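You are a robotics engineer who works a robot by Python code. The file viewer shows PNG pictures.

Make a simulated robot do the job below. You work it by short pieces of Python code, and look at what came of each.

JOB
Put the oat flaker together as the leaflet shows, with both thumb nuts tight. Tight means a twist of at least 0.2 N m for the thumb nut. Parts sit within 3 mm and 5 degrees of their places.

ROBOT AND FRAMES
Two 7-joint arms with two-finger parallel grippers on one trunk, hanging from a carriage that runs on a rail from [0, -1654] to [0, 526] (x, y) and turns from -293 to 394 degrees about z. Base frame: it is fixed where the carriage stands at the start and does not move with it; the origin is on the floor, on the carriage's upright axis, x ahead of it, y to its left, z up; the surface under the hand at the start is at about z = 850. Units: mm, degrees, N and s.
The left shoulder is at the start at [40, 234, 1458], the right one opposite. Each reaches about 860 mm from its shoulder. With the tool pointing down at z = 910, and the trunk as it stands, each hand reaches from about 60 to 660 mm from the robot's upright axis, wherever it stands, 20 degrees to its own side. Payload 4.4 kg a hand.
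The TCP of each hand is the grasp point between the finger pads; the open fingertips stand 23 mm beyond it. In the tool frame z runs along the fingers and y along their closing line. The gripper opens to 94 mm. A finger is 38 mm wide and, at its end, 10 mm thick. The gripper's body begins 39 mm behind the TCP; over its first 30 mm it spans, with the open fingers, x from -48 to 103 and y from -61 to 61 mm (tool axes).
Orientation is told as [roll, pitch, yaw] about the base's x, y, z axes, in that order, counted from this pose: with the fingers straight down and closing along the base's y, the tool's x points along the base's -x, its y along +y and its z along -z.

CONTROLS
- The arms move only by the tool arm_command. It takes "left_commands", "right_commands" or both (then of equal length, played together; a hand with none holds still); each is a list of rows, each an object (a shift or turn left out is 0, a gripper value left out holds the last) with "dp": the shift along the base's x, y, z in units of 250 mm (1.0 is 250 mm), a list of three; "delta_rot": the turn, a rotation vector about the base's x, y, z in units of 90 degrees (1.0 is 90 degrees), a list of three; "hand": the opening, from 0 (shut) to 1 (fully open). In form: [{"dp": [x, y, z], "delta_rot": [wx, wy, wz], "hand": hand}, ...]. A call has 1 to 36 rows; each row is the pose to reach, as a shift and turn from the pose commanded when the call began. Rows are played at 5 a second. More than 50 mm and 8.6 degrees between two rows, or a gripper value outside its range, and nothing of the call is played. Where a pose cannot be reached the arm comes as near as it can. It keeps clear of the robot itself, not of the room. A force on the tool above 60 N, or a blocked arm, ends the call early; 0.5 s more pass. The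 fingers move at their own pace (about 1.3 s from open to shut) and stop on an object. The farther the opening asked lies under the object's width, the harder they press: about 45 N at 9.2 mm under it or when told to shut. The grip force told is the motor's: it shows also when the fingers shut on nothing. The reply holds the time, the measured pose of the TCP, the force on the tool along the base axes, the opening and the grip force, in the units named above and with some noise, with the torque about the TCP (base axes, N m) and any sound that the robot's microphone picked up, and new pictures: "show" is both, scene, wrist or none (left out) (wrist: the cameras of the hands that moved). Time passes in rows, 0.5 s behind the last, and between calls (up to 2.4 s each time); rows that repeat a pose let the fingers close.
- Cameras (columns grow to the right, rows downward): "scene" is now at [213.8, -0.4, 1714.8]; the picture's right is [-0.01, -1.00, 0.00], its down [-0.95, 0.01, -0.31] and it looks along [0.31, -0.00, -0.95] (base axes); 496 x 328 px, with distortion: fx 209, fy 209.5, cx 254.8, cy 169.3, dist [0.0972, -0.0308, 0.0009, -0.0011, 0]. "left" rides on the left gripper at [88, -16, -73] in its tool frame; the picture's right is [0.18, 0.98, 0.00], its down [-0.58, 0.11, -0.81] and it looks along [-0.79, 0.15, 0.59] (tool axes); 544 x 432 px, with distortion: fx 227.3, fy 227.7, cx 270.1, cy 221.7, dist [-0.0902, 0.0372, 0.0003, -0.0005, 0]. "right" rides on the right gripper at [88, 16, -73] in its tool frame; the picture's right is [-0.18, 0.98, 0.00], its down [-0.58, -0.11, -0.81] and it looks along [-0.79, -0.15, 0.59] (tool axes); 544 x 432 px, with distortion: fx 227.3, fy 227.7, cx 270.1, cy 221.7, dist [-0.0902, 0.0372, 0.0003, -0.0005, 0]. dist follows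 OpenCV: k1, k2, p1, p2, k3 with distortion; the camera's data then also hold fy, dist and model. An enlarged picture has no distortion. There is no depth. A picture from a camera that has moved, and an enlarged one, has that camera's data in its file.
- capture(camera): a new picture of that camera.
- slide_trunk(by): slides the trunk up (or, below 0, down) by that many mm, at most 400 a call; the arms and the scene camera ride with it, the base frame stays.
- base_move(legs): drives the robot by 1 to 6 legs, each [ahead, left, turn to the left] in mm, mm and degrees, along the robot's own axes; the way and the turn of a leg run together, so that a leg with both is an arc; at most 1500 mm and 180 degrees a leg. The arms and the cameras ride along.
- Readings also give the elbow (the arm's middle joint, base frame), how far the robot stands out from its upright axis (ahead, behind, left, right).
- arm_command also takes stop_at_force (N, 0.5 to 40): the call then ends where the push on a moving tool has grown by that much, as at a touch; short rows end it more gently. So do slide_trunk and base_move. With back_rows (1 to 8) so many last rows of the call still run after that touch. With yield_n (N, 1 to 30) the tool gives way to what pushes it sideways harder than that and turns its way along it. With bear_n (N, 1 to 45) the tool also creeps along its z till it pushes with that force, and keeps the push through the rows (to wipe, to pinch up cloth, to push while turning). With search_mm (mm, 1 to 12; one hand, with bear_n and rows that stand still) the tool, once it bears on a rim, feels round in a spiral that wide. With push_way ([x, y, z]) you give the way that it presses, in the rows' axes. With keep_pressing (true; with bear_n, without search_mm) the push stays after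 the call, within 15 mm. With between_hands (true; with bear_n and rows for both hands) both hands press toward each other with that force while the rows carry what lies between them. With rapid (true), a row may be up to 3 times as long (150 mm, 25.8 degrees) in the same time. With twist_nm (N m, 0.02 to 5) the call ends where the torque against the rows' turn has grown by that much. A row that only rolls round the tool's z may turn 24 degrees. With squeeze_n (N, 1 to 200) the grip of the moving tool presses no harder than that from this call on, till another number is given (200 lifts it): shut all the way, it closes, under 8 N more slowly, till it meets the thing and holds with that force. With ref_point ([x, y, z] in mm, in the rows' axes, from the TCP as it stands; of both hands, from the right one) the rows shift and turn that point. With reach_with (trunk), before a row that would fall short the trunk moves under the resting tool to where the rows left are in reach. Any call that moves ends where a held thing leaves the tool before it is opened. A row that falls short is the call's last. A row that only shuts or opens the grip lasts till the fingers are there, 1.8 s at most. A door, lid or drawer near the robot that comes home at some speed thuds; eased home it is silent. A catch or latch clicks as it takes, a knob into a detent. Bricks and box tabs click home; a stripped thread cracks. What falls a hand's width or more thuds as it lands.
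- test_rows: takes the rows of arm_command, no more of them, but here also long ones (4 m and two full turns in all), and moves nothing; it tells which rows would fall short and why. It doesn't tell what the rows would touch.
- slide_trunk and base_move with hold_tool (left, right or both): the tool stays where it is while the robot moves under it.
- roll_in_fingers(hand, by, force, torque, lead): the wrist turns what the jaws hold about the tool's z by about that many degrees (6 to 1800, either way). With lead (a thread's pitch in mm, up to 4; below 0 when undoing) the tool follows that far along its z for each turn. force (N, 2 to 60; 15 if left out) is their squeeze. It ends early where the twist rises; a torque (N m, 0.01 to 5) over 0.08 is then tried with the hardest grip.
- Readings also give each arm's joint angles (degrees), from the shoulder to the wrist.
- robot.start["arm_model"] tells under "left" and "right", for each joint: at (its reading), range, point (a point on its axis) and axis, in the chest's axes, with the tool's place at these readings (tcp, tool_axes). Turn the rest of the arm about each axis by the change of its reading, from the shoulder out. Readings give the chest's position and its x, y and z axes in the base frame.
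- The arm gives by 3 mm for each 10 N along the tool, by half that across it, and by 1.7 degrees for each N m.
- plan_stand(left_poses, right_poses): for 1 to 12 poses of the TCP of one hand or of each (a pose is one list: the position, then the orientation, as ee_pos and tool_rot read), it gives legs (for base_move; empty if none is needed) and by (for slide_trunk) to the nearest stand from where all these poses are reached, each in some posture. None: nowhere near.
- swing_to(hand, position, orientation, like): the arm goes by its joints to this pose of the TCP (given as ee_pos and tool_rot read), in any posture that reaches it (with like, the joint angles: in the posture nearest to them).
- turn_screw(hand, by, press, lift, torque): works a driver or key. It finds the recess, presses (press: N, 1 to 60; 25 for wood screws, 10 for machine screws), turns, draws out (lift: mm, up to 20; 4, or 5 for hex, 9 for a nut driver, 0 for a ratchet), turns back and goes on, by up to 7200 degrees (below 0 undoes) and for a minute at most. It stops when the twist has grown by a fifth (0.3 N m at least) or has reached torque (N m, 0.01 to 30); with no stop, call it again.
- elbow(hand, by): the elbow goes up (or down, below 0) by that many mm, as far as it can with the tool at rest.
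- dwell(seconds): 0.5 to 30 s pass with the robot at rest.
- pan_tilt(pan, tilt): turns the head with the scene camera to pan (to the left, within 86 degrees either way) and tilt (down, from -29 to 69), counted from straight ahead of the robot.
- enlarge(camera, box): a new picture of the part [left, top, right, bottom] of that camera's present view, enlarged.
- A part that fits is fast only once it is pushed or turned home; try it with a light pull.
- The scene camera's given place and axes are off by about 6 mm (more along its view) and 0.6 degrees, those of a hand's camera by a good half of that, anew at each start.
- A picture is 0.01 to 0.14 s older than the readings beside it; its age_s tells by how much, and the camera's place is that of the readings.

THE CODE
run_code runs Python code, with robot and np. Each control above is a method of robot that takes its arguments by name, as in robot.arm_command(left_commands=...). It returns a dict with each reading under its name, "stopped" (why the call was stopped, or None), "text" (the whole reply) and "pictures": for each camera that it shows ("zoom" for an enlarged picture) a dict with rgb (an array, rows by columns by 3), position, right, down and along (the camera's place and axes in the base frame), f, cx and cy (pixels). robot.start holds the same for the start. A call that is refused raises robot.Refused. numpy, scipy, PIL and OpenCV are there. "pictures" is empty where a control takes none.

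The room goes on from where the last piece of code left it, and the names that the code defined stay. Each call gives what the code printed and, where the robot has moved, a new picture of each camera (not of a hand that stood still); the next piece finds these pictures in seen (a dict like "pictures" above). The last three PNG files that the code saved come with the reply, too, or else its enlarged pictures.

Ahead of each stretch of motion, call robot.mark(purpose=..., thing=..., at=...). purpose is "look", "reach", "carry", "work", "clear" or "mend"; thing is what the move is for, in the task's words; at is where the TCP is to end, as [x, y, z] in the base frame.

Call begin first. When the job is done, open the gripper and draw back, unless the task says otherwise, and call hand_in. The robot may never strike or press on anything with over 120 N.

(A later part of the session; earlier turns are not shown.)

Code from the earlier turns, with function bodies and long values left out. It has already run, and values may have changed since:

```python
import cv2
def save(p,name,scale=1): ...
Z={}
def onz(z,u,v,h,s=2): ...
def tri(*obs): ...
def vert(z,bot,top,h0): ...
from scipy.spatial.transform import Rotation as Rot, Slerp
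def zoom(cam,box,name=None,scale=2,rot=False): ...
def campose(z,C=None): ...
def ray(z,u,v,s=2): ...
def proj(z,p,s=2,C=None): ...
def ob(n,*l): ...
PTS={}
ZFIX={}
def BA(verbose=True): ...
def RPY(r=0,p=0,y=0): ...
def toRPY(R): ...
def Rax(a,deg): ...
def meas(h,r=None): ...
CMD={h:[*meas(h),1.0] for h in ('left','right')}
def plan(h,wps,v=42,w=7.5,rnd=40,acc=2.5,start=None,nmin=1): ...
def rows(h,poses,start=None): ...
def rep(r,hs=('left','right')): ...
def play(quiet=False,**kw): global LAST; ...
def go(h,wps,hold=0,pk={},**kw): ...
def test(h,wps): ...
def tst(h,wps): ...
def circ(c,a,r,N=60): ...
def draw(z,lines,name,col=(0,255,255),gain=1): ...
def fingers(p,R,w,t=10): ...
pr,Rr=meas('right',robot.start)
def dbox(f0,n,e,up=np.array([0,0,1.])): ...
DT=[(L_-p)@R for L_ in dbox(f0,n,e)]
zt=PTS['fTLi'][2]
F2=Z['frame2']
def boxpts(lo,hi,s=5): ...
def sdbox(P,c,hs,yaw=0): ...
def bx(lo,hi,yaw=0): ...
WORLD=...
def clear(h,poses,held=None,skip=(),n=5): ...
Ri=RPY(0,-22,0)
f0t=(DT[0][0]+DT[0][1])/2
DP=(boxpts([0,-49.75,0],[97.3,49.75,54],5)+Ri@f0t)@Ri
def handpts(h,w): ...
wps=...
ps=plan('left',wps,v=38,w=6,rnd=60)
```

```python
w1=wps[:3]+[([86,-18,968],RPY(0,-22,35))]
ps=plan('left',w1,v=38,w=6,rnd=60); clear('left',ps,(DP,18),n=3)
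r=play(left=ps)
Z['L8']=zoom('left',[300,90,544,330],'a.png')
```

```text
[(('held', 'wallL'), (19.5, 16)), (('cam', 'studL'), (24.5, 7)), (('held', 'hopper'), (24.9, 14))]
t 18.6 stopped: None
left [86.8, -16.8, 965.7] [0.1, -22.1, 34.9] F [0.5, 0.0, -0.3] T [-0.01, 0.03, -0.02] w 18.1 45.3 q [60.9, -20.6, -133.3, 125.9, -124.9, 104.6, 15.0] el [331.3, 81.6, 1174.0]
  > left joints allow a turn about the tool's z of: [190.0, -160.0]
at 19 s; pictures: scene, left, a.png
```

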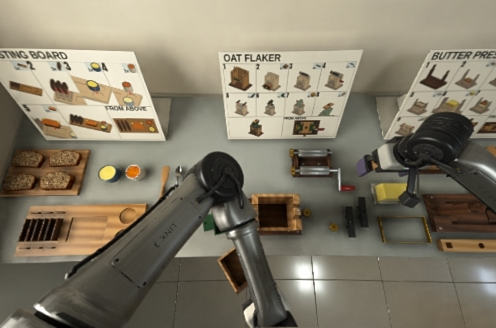

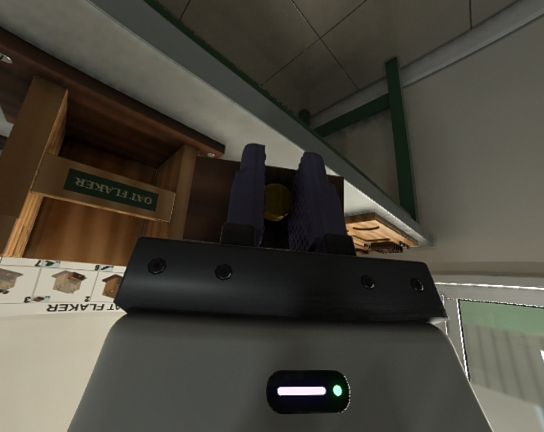

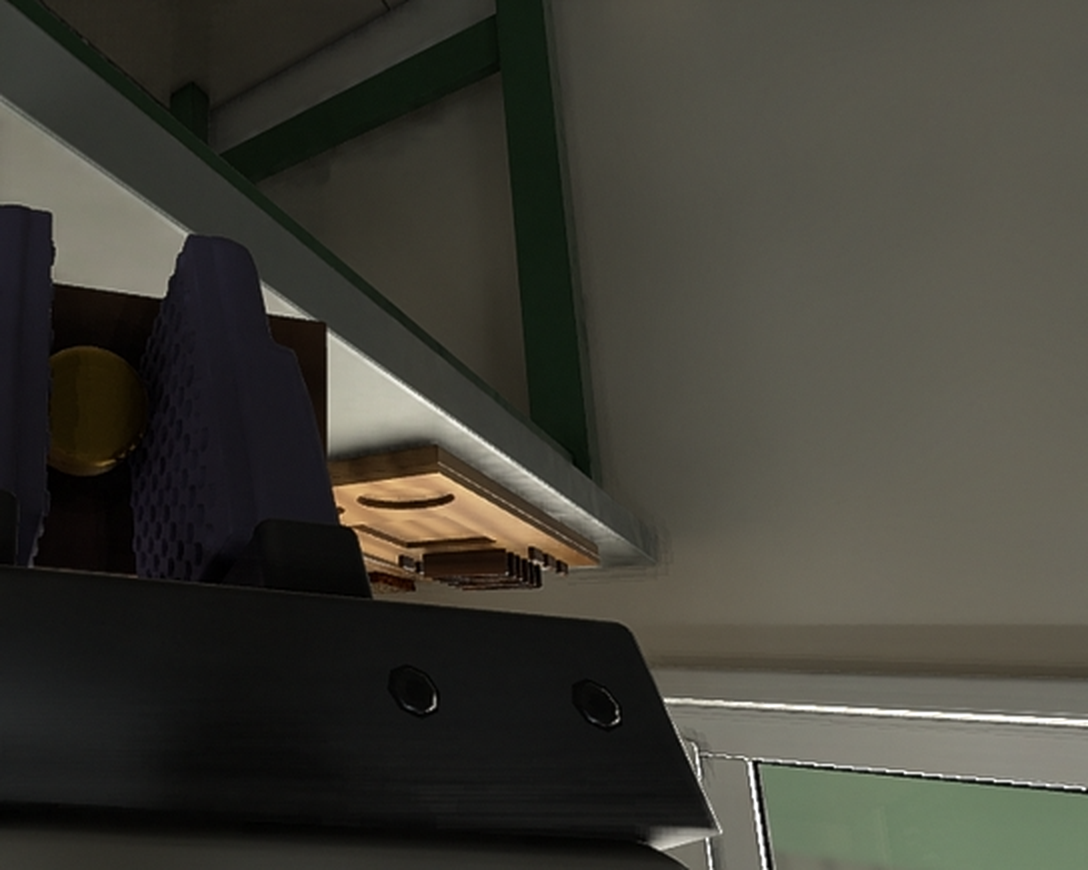

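```python
def frame_lines(cx=283.1,cy=-67.0,zt=999.5,zb=862,yaw=0):
    L=[]
    for s in (-1,1):
        for y in (51.7,68.7):
            prof=[(-50,zb),(-50,zt),(-21.5,zt),(-21.5,zt-24),(-10.5,zt-24),(-10.5,zt),(10.5,zt),(10.5,zt-24),(21.5,zt-24),(21.5,zt),(50,zt),(50,zb)]
            L.append([(x,s*y,z) for x,z in prof])
        for x in (-50,-21.5,-10.5,10.5,21.5,50): L.append([(x,s*51.7,zt),(x,s*68.7,zt)])
        L.append([(0,s*60,zt),(0,s*60,zt+30.2)]); L.append(circ([0,s*60,zt+30.2],[0,0,1],3))
    L.append([(-50,-68.7,zb),(-50,68.7,zb)])
    Rz=Rax('z',yaw); return [np.array(l,float)@Rz.T+[cx,cy,0] for l in L]
Z['L8']=zoom('left',[0,60,235,290]); draw(Z['L8'],frame_lines(),'a.png',gain=1.6)
Z['L8a']=zoom('left',[0,50,110,170]); draw(Z['L8a'],[],'b.png',gain=1.8)
Z['L8b']=zoom('left',[140,125,240,235]); draw(Z['L8b'],[],'c.png',gain=1.8)
```

```text
at 19 s; pictures: a.png, b.png, c.png
```

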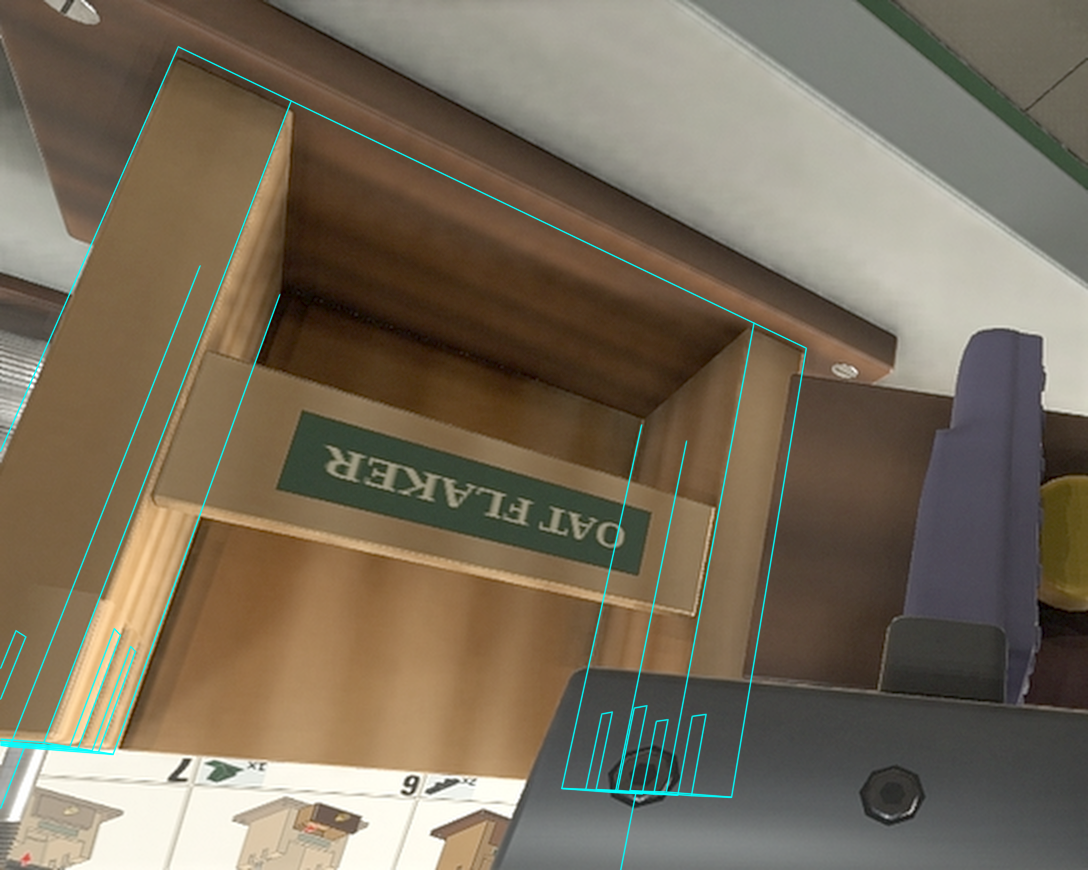

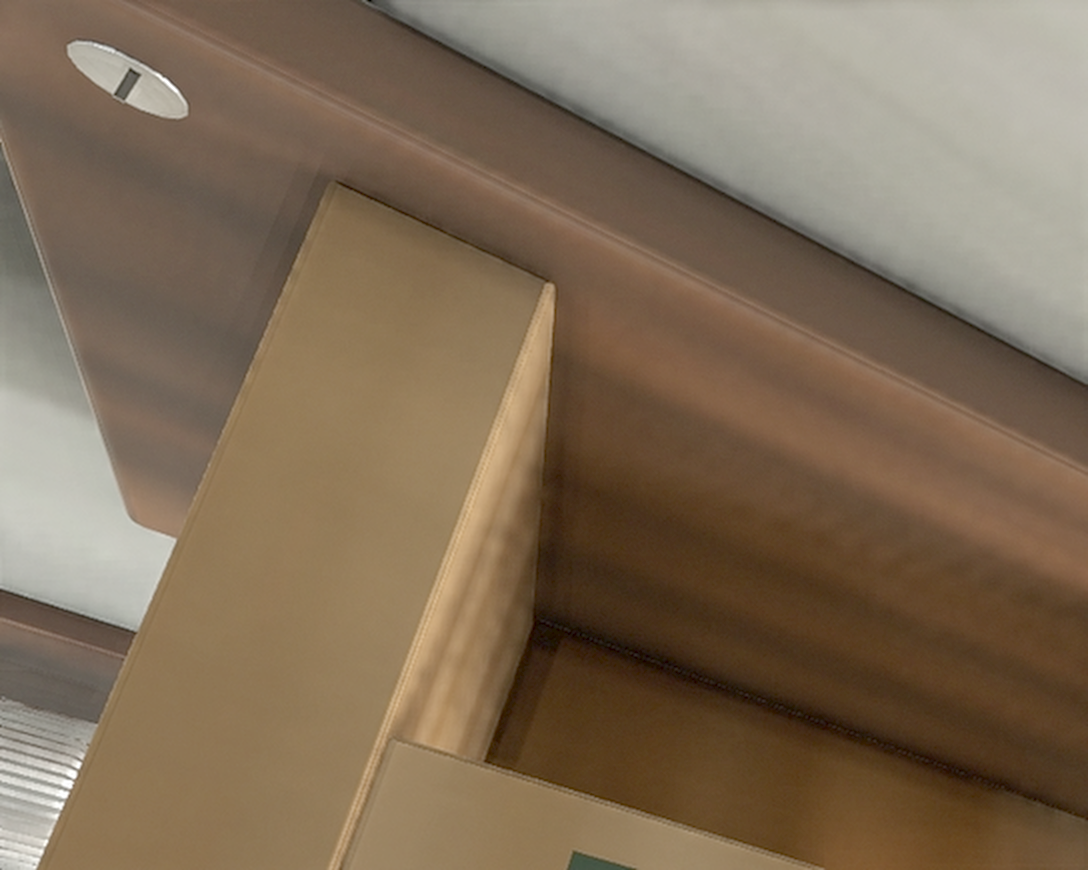

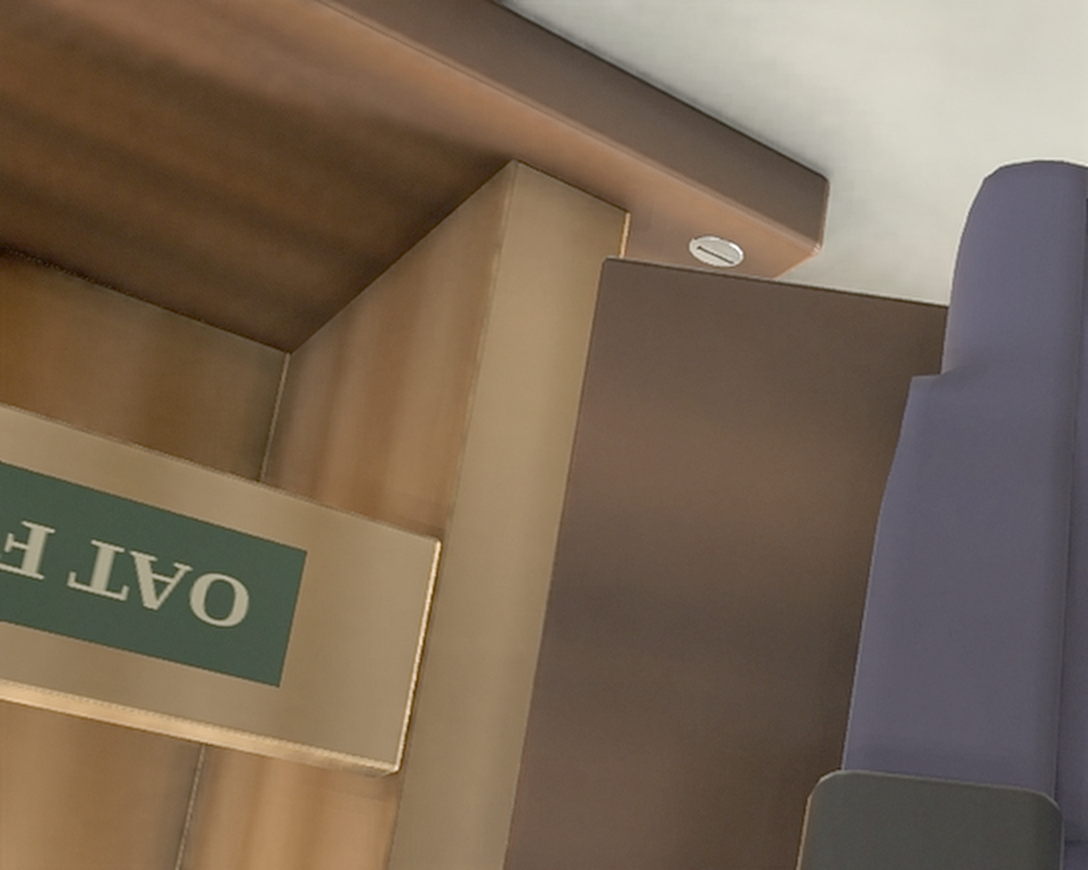

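```python
ob('fs2',('L8b',716,251),('hop2',797,499)); ob('fs3',('L8a',127,80)); ZFIX.pop('fs2');ZFIX.pop('fs3')
ob('fbBL',('L8b',821,247),('frame2',95,568),('hop2',753,547))
ob('fRi',('L8a',549,285),('frame2',617,519))
ob('fRiB',('L8a',535,619),('frame2',600,190))
BA(['f','st'])
def onplane(z,u,v,ax,val):
    o,d=ray(z,u,v); return o+d*(val-o[ax])/d[ax]
for nme,k,uv in (('Ri bot','L8a',(549,285)),('Ro bot','L8a',(332,181)),('Li bot','L8b',(516,159)),('Lo bot','L8b',(629,212)),('rail R bot','L8a',(390,738)),('rail L bot','L8b',(440,542)),('rail L top','L8b',(398,768)),('rail R top','L8',(155,497))):
    print(nme,onplane(Z[k],*uv,0,233.2))
```

```text
fs1 [333.9  15.9 863.6] +- [0.6 0.4 1.7] [0.0, 0.2, 0.8, 1.8, 0.2, 0.4]
fs2 [234.1  16.  863.5] +- [0.7 0.4 1.7] [0.2, 0.2, 0.1, 0.3]
fs3 [ 233.1 -149.9  864.7] +- [0.8 0.5 1.7] [0.0, 0.1, 0.0]
fTL [334.8   1.5 992.4] +- [ 5.5  0.6 30.2] [0.1, 0.1]
fTR [ 334.2 -136.8  994.3] +- [ 3.7  4.3 20.4] [0.1, 0.1]
fBR [ 234.3 -135.3  999.4] +- [ 1.1  5.1 24.7] [0.0, 0.0]
fBL [ 233.1    1.2 1018.1] +- [  4.7   0.8 174.3] [0.0, 0.0]
fbTL [344.9  26.9 862.6] +- [0.6 0.4 1.7] [0.2, 0.2, 0.8, 0.6, 0.1, 0.5]
fTLi [333.6 -15.8 999.9] +- [0.7 0.5 1.8] [0.0, 0.3, 0.2, 0.3]
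fTLb [327.3   3.7 860.5] +- [6.6 3.1 4.4] [0.3, 0.6]
stL [ 284.2   -6.7 1030.1] +- [0.8 0.5 1.8] [0.3, 0.3, 0.4, 0.3]
fbBL [222.6  27.2 862. ] +- [0.8 0.5 1.7] [0.1, 0.2, 0.3]
fRi [ 233.9 -118.5  864.8] +- [0.9 0.5 1.7] [0.0, 0.1]
fRiB [ 325.6 -118.2  863.8] +- [0.9 0.5 1.7] [0.1, 0.7]
scene [ 0.2   1.45 12.27 -0.53  0.49  0.05] +- [1.14 1.56 2.36 0.09 0.08 0.06]
left [-2.76  3.21  1.47  0.45 -0.48  0.15] +- [0.58 1.59 0.97 0.1  0.09 0.08]
right [-1.56 -0.79  1.23  0.18  0.22 -0.37] +- [1.23 1.66 1.23 0.11 0.1  0.09]
Ri bot [ 233.2 -118.4  865.2]
Ro bot [ 233.2 -135.6  865.1]
Li bot [233.2 -16.  864.6]
Lo bot [233.2   1.2 864.5]
rail R bot [ 233.2 -117.4  922.9]
rail L bot [233.2 -16.5 922.5]
rail L top [233.2 -16.4 953.3]
rail R top [ 233.2 -116.8  953.9]
at 19 s; pictures: none, as the robot has not moved
```

```python
ps=plan('left',[([76,-55,928],RPY(0,-22,12)),([92,-68.3,907],Ri)],v=25,w=5,rnd=60); clear('left',ps,(DP,18),n=3)
r=play(left=ps)
p,R=meas('left'); Lw=[p+L_@R.T for L_ in DT]
Z['S9']=zoom('scene',[235,205,315,285]); draw(Z['S9'],Lw+frame_lines(283.7,-67.2,1000,864),'a.png',gain=1.3)
Z['L9']=zoom('left',[170,100,380,268]); draw(Z['L9'],Lw,'b.png',gain=1.5)
```

```text
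[(('held', 'base'), (9.2, 9)), (('held', 'rail'), (14.6, 9)), (('held', 'wallR'), (14.7, 9))]
t 21.0 stopped: None
left [91.8, -68.2, 906.2] [0.4, -21.9, 0.0] F [-0.5, 0.0, -1.1] T [0.01, 0.09, 0.02] w 18.1 44.9 q [51.4, -17.0, -135.6, 115.4, -147.3, 101.7, -29.3] el [299.3, 102.3, 1121.0]
  > left joints allow a turn about the tool's z of: [150.0, -220.0]
at 21 s; pictures: scene, left, a.png, b.png
```

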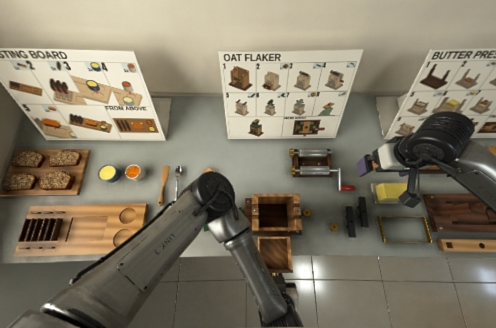

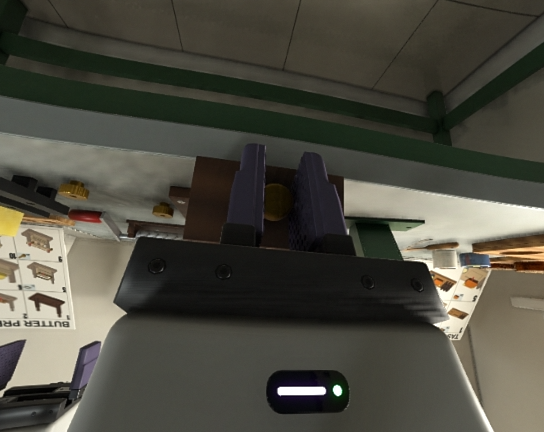

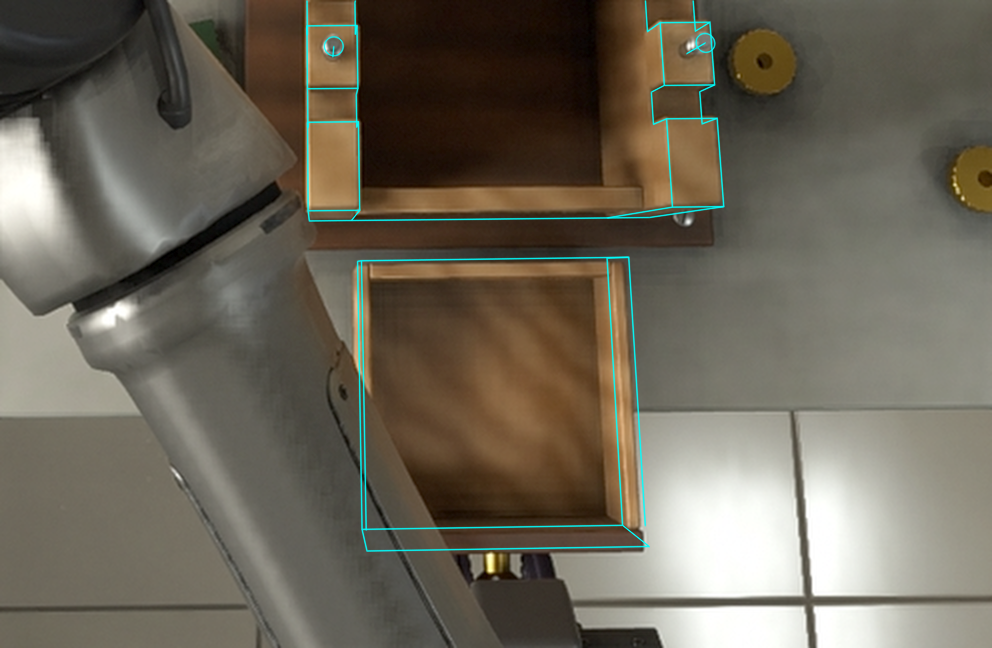

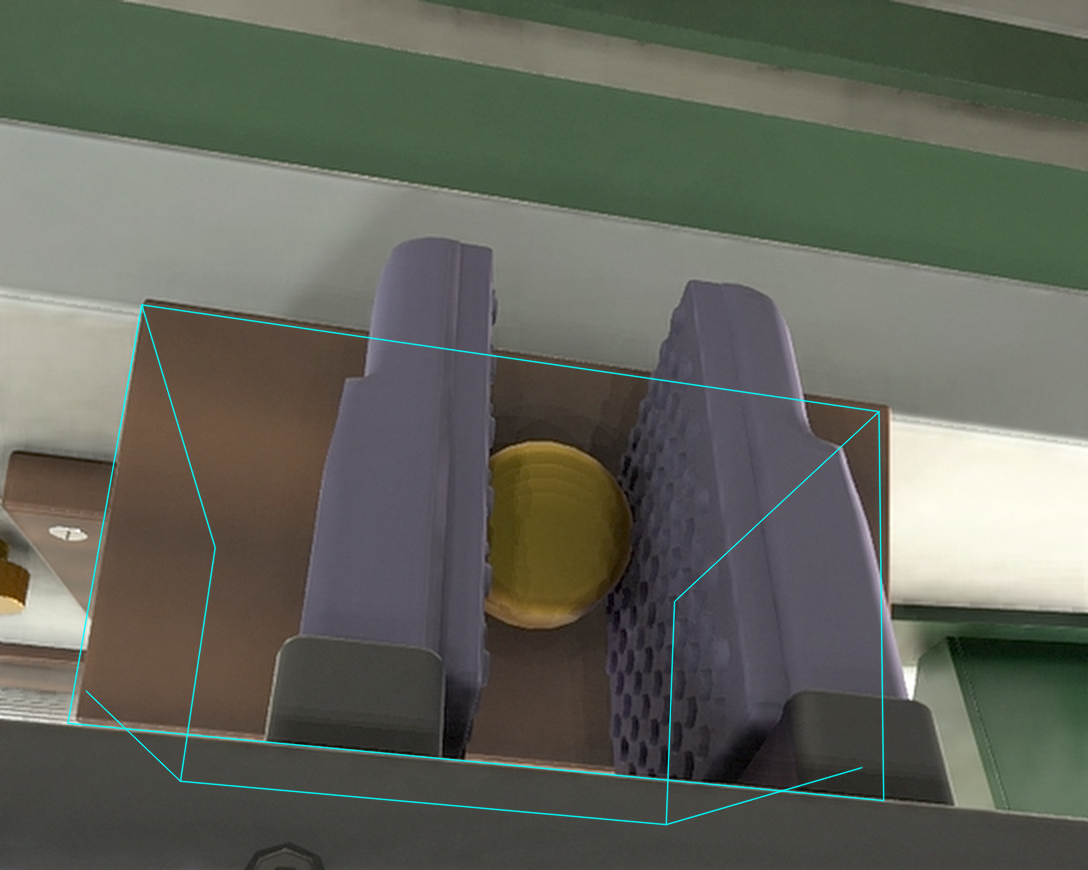

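```python
Z['L9a']=zoom('left',[0,165,110,235]); draw(Z['L9a'],[],'a.png',gain=1.8)
Z['L9b']=zoom('left',[110,175,200,245]); draw(Z['L9b'],[],'b.png',gain=1.8)
Z['bars2']=zoom('scene',[298,190,378,244]); draw(Z['bars2'],[],'c.png',gain=1.3)
```

```text
at 21 s; pictures: a.png, b.png, c.png
```

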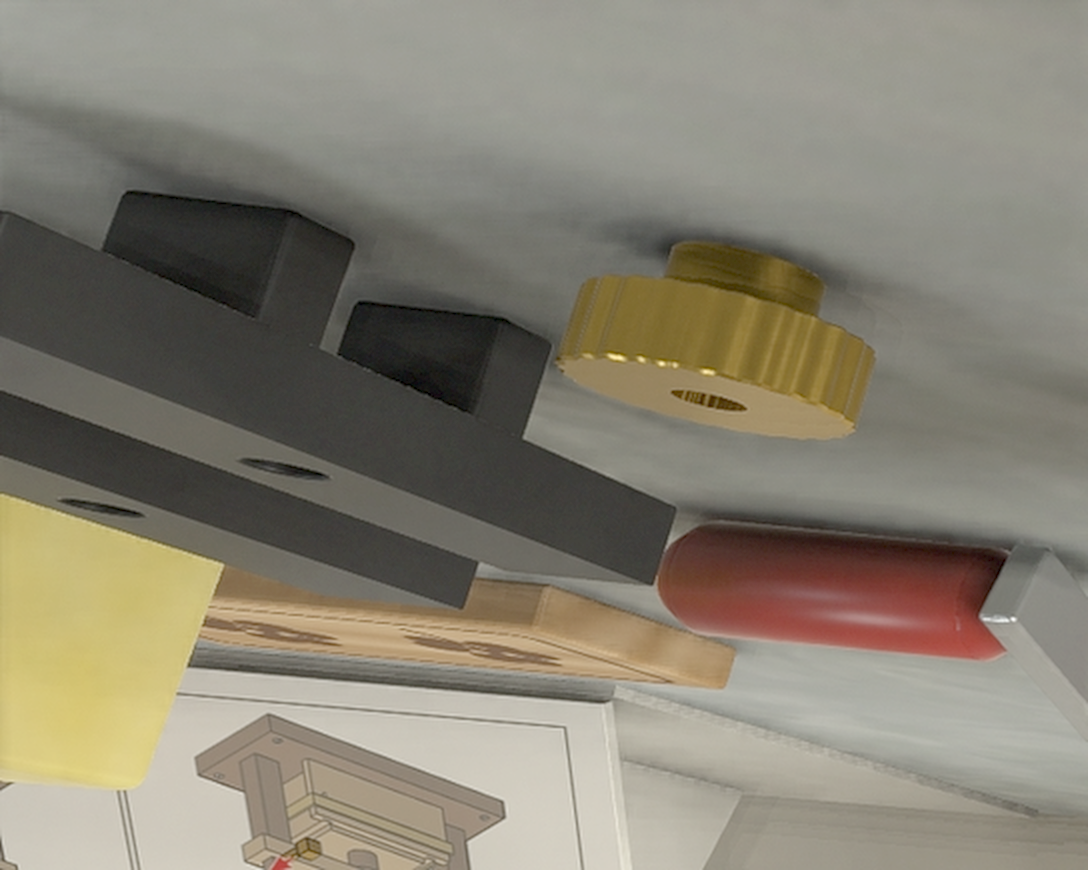

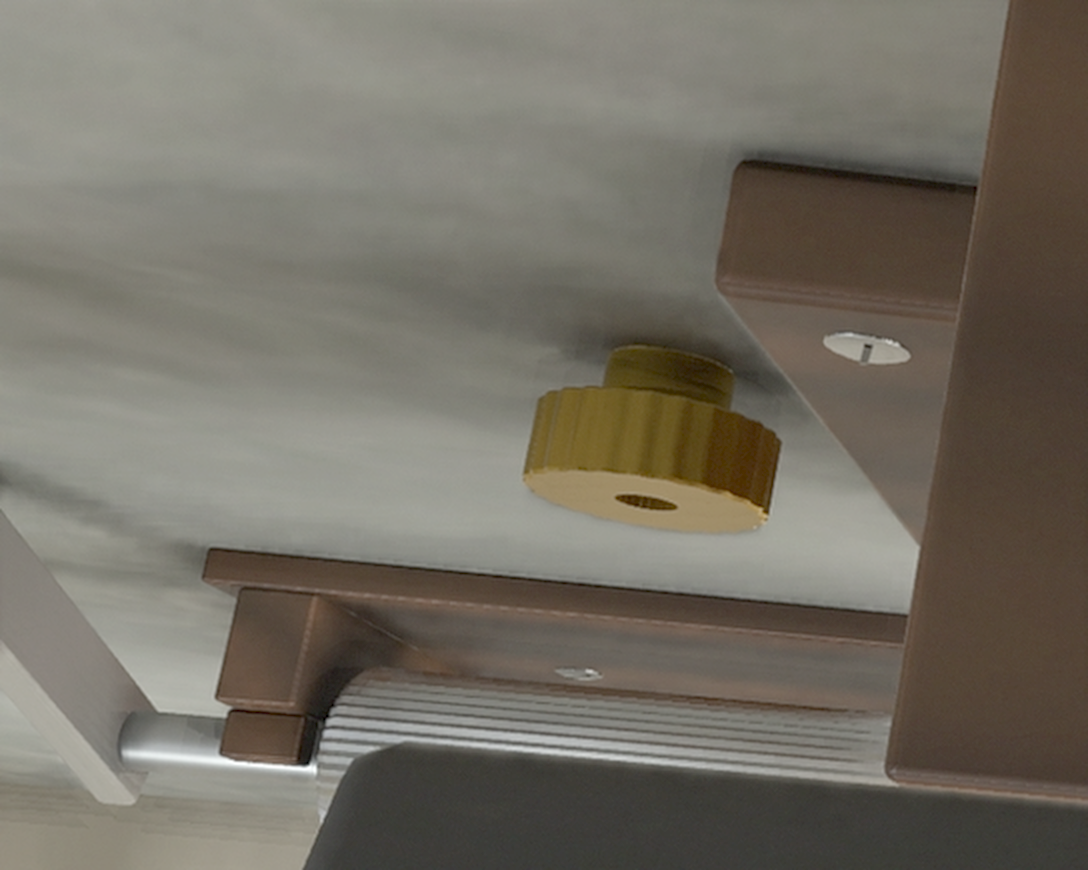

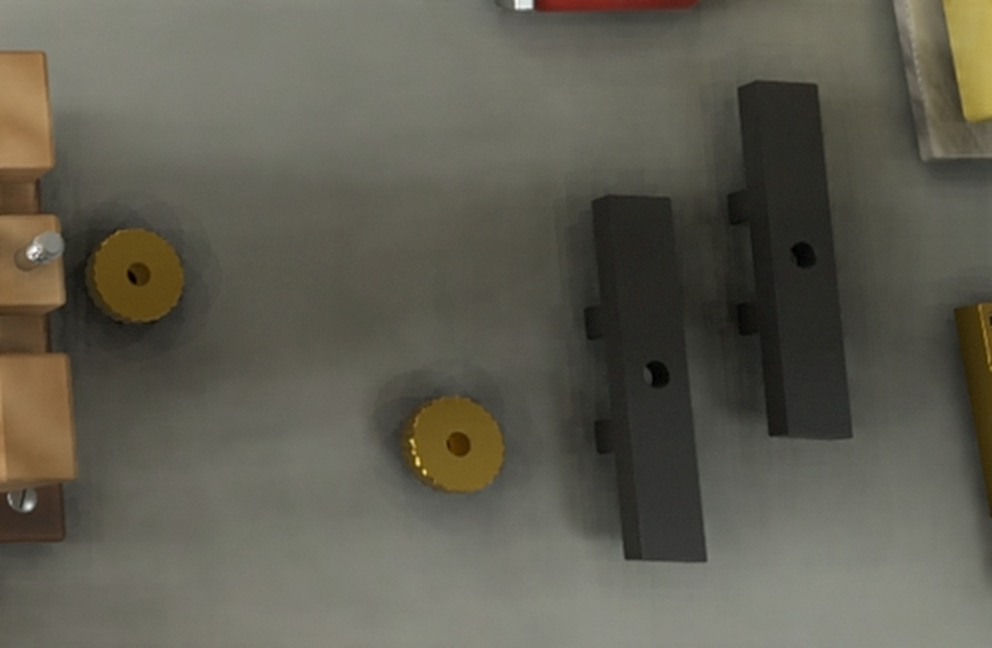

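```python
robot.mark(purpose='carry',thing='drawer',at=[199,-68.5,902])
r=go('left',[([106,-69.2,906.3],Ri),([150,-69.0,904],Ri),([190,-68.7,902.8],Ri),([204,-68.6,902.3],Ri)],pk=dict(v=6,rnd=10,acc=1),stop_at_force=5)
p,R=meas('left'); Lw=[p+L_@R.T for L_ in DT]
Z['S10']=zoom('scene',[235,185,315,265]); draw(Z['S10'],Lw,'a.png',gain=1.3)
Z['L10']=zoom('left',[140,90,410,290]); draw(Z['L10'],[],'b.png',gain=1.5)
```

```text
t 26.0 stopped: None
left [201.8, -68.2, 899.7] [0.4, -21.9, 0.0] F [-3.1, 1.6, 0.0] T [-0.06, 0.01, -0.01] w 18.1 45.0 q [62.7, -9.8, -131.2, 112.2, -144.7, 88.8, -38.5] el [352.3, 146.9, 1172.8]
  > left joints allow a turn about the tool's z of: [150.0, -230.0]
at 26 s; pictures: scene, left, a.png, b.png
```

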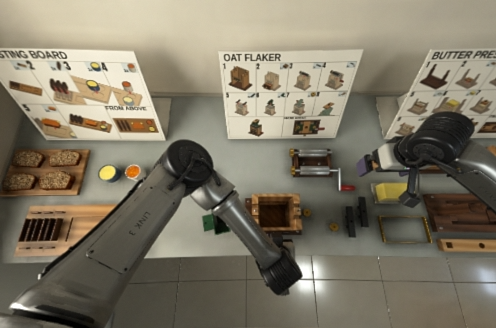

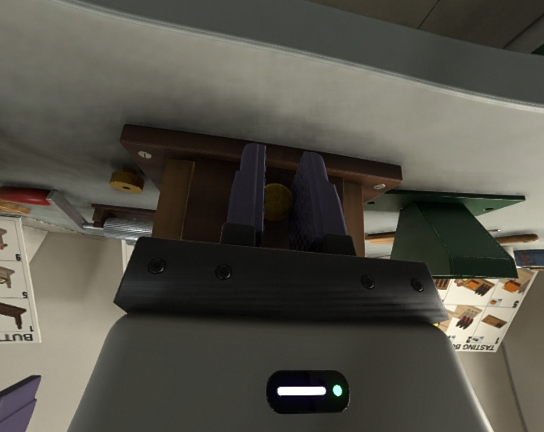

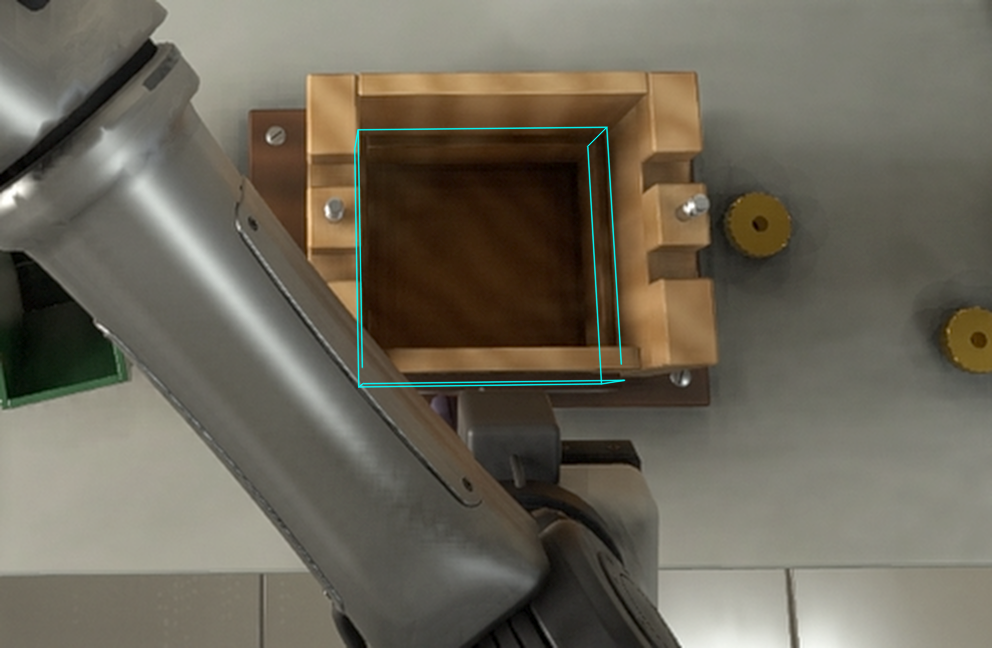

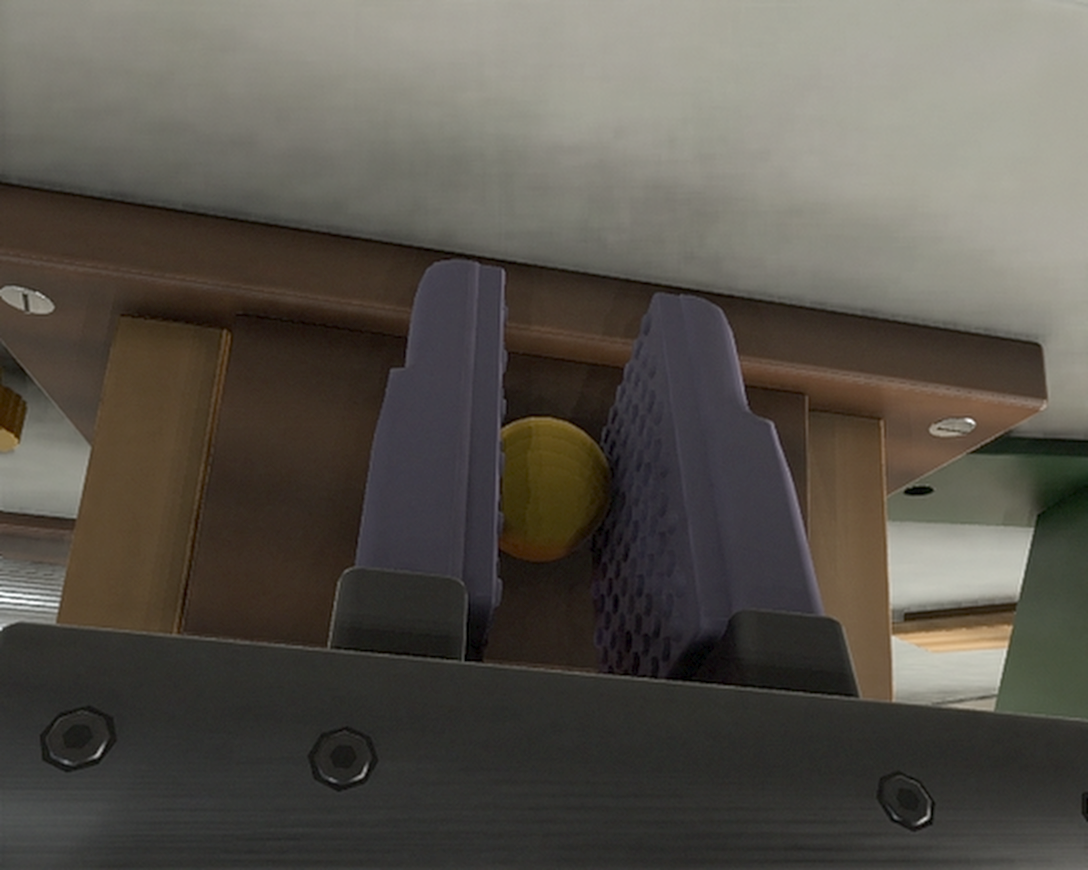

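```python
robot.mark(purpose='work',thing='drawer',at=[203,-68.3,900])
Z['L10h']=zoom('left',[360,170,544,300]); draw(Z['L10h'],[],'c.png',gain=1.6)
r=go('left',[(CMD['left'][0]+[3,0.3,0],Ri)],pk=dict(v=1.2,acc=0),stop_at_force=8,hold=2)
```

```text
t 27.1 stopped: None
left [201.9, -68.2, 899.8] [0.2, -21.7, 0.0] F [-11.0, 1.4, 0.3] T [-0.05, 0.01, 0.0] w 18.1 45.2 q [62.8, -9.7, -131.0, 112.2, -144.4, 88.5, -38.7] el [355.9, 145.6, 1174.0]
  > left_mean force: [-10.8, 1.23, 0.57]
  > right_mean force: [0.6, -0.29, 0.23]
  > left joints allow a turn about the tool's z of: [150.0, -230.0]
at 27 s; pictures: scene, c.png
```

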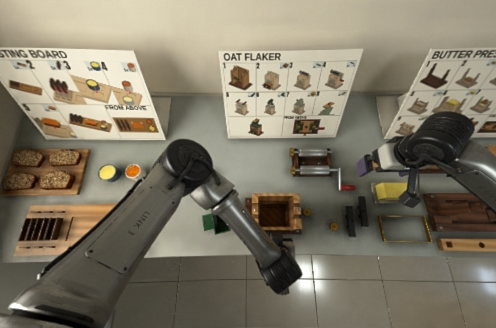

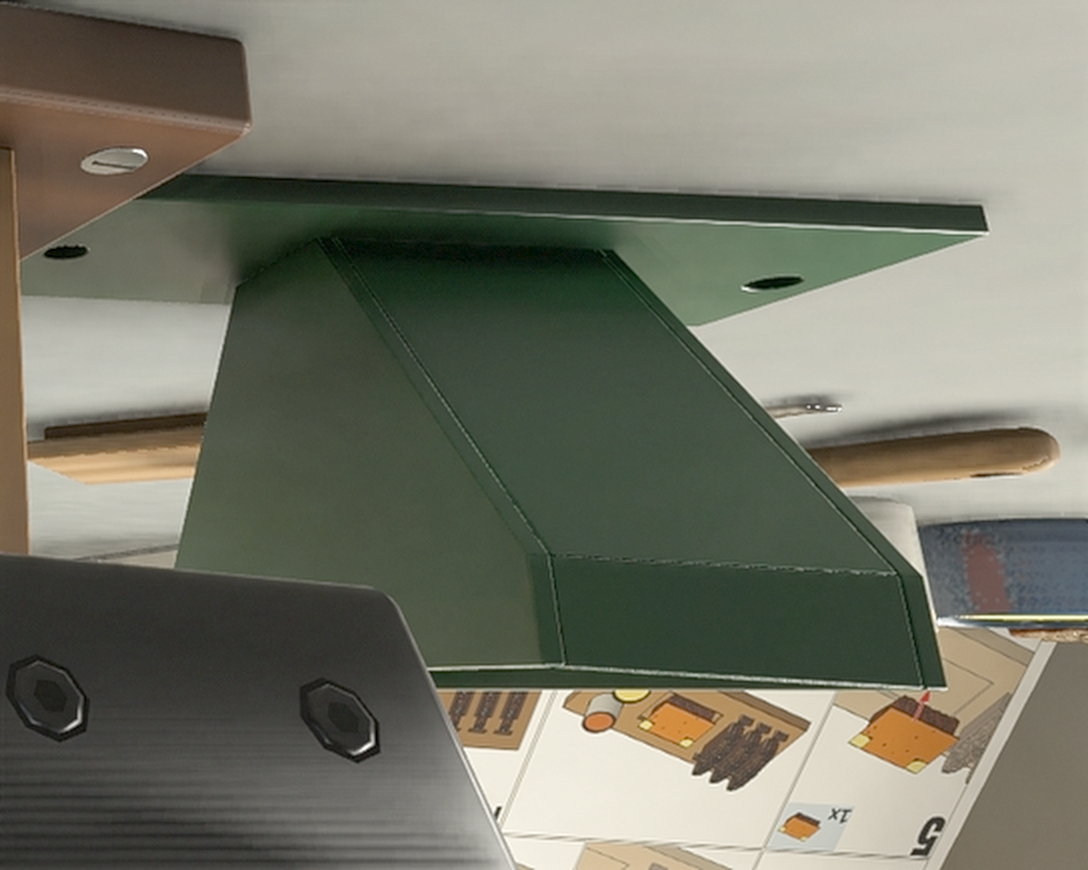

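```python
ob('nut1',('L9b',646,502),('bars2',139,273),('bars',125,292),('frame2',847,295))
ob('nut2',('L9a',709,400),('bars2',458,444),('bars',442,461))
ob('b1h',('L9a',284,469),('bars2',656,373),('bars',638,393))
ob('b2h',('L9a',100,507),('bars2',803,254),('bars',786,273))
ob('b1FL',('L9a',654,584),('bars2',610,195)); ob('b1FLb',('L9a',676,506),('bars2',593,202))
ob('b2FL',('L9a',464,608),('bars2',758,80))
ob('fs3',('L9b',866,348),('L10',26,300)); ob('fs2',('L10',953,427))
ob('cs2',('L9b',578,674))
ob('hh2',('L10h',66,252)); ob('hh1',('L10h',773,283),('hop2',243,389),('hop',285,406))
ob('hpNR',('L10h',555,665)); ob('hpNL',('L10h',946,687)); ob('hbNL',('L10h',989,232),('hop2',225,496))
BA(['n','b','h','c','ax','fs','st'])
for yw in (90,-90):
    Rp=RPY(0,0,yw); Rq=Rax('y',-45)@Rp
    print(yw,tst('right',[([510,-222,980],Rp),([510,-222,897],Rp),([500,-222,1000],Rp),([400,-150,1080],Rax('y',-20)@Rp),([288,-67,1075],Rq),([288,-67,993],Rq)])[:330])
```

```text
cs1 [ 477.1 -193.8  859.4] +- [0.6 0.5 1.7] [0.2, 0.1, 0.2, 0.7, 1.1]
cs2 [ 476.8 -253.8  859.7] +- [0.6 0.5 1.4] [0.1, 0.3, 0.3, 0.4, 0.2]
cc1 [ 425.1 -151.9  856.1] +- [0.5 0.5 1.7] [0.4, 0.2, 0.3, 0.9, 0.4]
axle [ 511.6 -295.2  884.5] +- [0.9 0.6 2. ] [1.3, 0.1, 0.3, 0.8]
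ck1 [ 448.1 -310.7  892.8] +- [0.7 0.6 2. ] [0.3, 0.5, 0.3, 0.2]
ck2 [ 372.  -310.7  867.4] +- [0.6 0.6 2.2] [0.2, 0.1, 0.1, 0.1]
fs1 [334.4  14.9 867.5] +- [0.5 0.3 1.4] [0.0, 0.2, 0.7, 1.7, 0.3, 0.4]
fs2 [234.5  15.  867.2] +- [0.5 0.3 1.4] [0.2, 0.3, 0.5, 0.2, 0.6]
fs3 [ 233.3 -151.3  868.6] +- [0.5 0.4 1.4] [0.4, 0.4, 0.1, 0.5, 0.8]
hh2 [289.3  43.7 857.9] +- [0.4 0.3 1.4] [0.2, 0.4, 0.6, 0.3, 0.2, 0.5]
stL [ 284.4   -7.8 1034.2] +- [0.5 0.3 1.5] [0.2, 0.2, 0.3, 0.2]
hpNR [232.9  69.2 929. ] +- [0.5 0.3 1.5] [0.5, 0.4, 0.4, 0.3]
hpNL [223.3 114.9 928.7] +- [0.4 0.3 1.5] [0.7, 0.5, 0.4, 0.3]
hbFR [316.3  41.  857.6] +- [0.5 0.4 1.4] [0.2, 0.3, 0.6]
nut1 [ 295.4 -188.5  871.2] +- [0.5 0.4 1.4] [0.0, 0.5, 0.3, 0.3]
nut2 [ 247.5 -274.5  871.6] +- [0.5 0.5 1.4] [0.1, 0.2, 0.1]
b1h [ 265.4 -329.1  880.7] +- [0.6 0.6 1.4] [0.1, 0.6, 0.3]
b2h [ 298.1 -376.1  880.5] +- [0.6 0.7 1.4] [0.2, 0.6, 0.3]
b1FL [ 315.9 -323.   879.9] +- [0.7 0.7 1.4] [0.1, 0.4]
b1FLb [ 315.4 -323.   868.3] +- [0.7 0.7 1.4] [0.1, 0.3]
b2FL [ 348.7 -370.9  879.9] +- [0.8 0.8 1.4] [0.1, 0.4]
hh1 [264.1 161.3 857.7] +- [0.5 0.5 1.5] [0.2, 0.3, 0.6]
hbNL [237.2 164.5 857.6] +- [0.6 0.6 1.5] [0.1, 0.2]
scene [ 1.22  0.16  7.74 -0.49  0.48  0.01] +- [0.95 1.32 2.01 0.08 0.07 0.06]
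left [-2.96  6.7  -1.1   0.38 -0.5   0.08] +- [0.43 1.37 0.68 0.08 0.07 0.06]
right [-2.43  2.86 -0.55  0.12  0.26 -0.41] +- [0.95 1.48 1.15 0.11 0.09 0.08]
90 right hand would fall short: row 1, 2, 3, 4, 5, 6 (row 1: joint 3, 7 at its end (1 is at the shoulder); short by 74.0 mm and 33.0 degrees; no clear posture reaches the last pose from here; it does with the tool turned by [15.0, 21.0, 15.0] degrees about the base axes; with reach_with the robot looks for a place from which the ro
-90 right hand would fall short: row 5, 6 (row 5: joint 4, 5 at its end (1 is at the shoulder); short by 47.0 mm and 9.0 degrees; no clear posture reaches the last pose from here; with reach_with the robot looks for a place from which the rows are in reach)
at 27 s; pictures: scene
```

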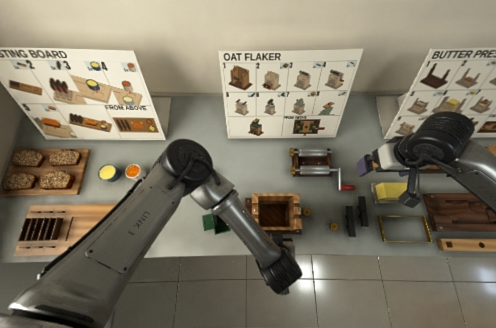

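```python
MOUNT={'left':(np.array([88,-16,-73.]),),'right':(np.array([88,16,-73.]),)}
# nominal camera pose in the tool frame, from the start readings
NOM={}
for h,k in (('left','L_dr'),('right','R_dr')):
    p0,Rt=meas(h,robot.start); campose(Z[k]); NOM[h]=((np.array(Z[k]['position'])-p0)@Rt, Rt.T@Z[k]['_R']); print(h,NOM[h][0])
for h,k,pp,rr in (('left','L7',[493.6,-5.1,960.7],[0,-22,113.1]),('left','L9',[91.8,-68.2,906.2],[.4,-21.9,0]),('left','L3a',[513.4,-33.7,963.8],[-.2,-22.1,114.9]),('left','L5',[499.8,-13.1,885.6],[0,-22.1,113.3]),('left','L6',[499.9,-13,885.7],[0,-22,113.2]),('right','R_roll2',[388.9,-342.2,1080.6],[0,0,0])):
    Rt=RPY(*rr); campose(Z[k])
    with np.printoptions(precision=2): print(k,(np.array(Z[k]['position'])-pp)@Rt, np.degrees(Rot.from_matrix(NOM[h][1].T@Rt.T@Z[k]['_R']).as_rotvec()))
```

```text
left [ 87.7 -16.2 -71.7]
right [ 87.9  16.3 -73.1]
L7 [ 86.52 -16.68 -72.71] [ 0.14  0.08 -0.  ]
L9 [ 87.76 -15.39 -72.68] [ 0.04 -0.13 -0.12]
L3a [ 86.67 -15.5  -72.27] [ 0.08 -0.01  0.01]
L5 [ 86.58 -15.53 -71.96] [ 0.02  0.09 -0.04]
L6 [ 87.3  -16.52 -72.05] [-0.17  0.07  0.09]
R_roll2 [ 87.7  16.3 -72.5] [-0.01  0.06 -0.05]
at 27 s; pictures: none, as the robot has not moved
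```

```python
p0,Rt=meas('left'); ref=None
for i in range(5):
    r=robot.enlarge(camera='left',box=[120,120,220,200]); z=r['pictures']['zoom']; z['cam']='left'; campose(z)
    g=cv2.cvtColor(z['rgb'],cv2.COLOR_RGB2GRAY).astype(np.float32)
    if ref is None: ref=g; print([k for k in r if k!='pictures'])
    with np.printoptions(precision=2): print(z['position'],(np.array(z['position'])-p0)@Rt,np.degrees(Rot.from_matrix(NOM['left'][1].T@Rt.T@z['_R']).as_rotvec()),z['age_s'],np.array(cv2.phaseCorrelate(ref,g)[0]))
r=robot.capture(camera='left'); print(r['text']); print({k:v for k,v in r['pictures']['left'].items() if k!='rgb'})
```

```text
['stopped', 'text', '5.10 times; it has an f, cx and cy of its own']
[ 92.6 -84.5 935.9] [ 88.21 -16.04 -74.01] [ 0.06 -0.05  0.11] 0.107 [0. 0.]
[ 92.6 -84.5 935.9] [ 88.21 -16.04 -74.01] [ 0.06 -0.05  0.11] 0.107 [ 0.01 -0.  ]
[ 92.6 -84.5 935.9] [ 88.21 -16.04 -74.01] [ 0.06 -0.05  0.11] 0.107 [ 0.01 -0.01]
[ 92.6 -84.5 935.9] [ 88.21 -16.04 -74.01] [ 0.06 -0.05  0.11] 0.107 [0.01 0.  ]
[ 92.6 -84.5 935.9] [ 88.21 -16.04 -74.01] [ 0.06 -0.05  0.11] 0.107 [ 0.02 -0.01]
taken
{'position': array([ 92.6, -84.5, 935.9]), 'right': array([-0.2,  1. , -0.1]), 'down': array([0.2, 0.1, 1. ]), 'along': array([ 1. ,  0.1, -0.3]), 'f': 227.3, 'cx': 270.1, 'cy': 221.7, 'fy': 227.7, 'dist': array([-0.1,  0. ,  0. , -0. ,  0. ]), 'model': 'radial', 'age_s': 0.107}
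at 27 s; pictures: 114_zoom.png, 115_zoom.png, 116_zoom.png
```

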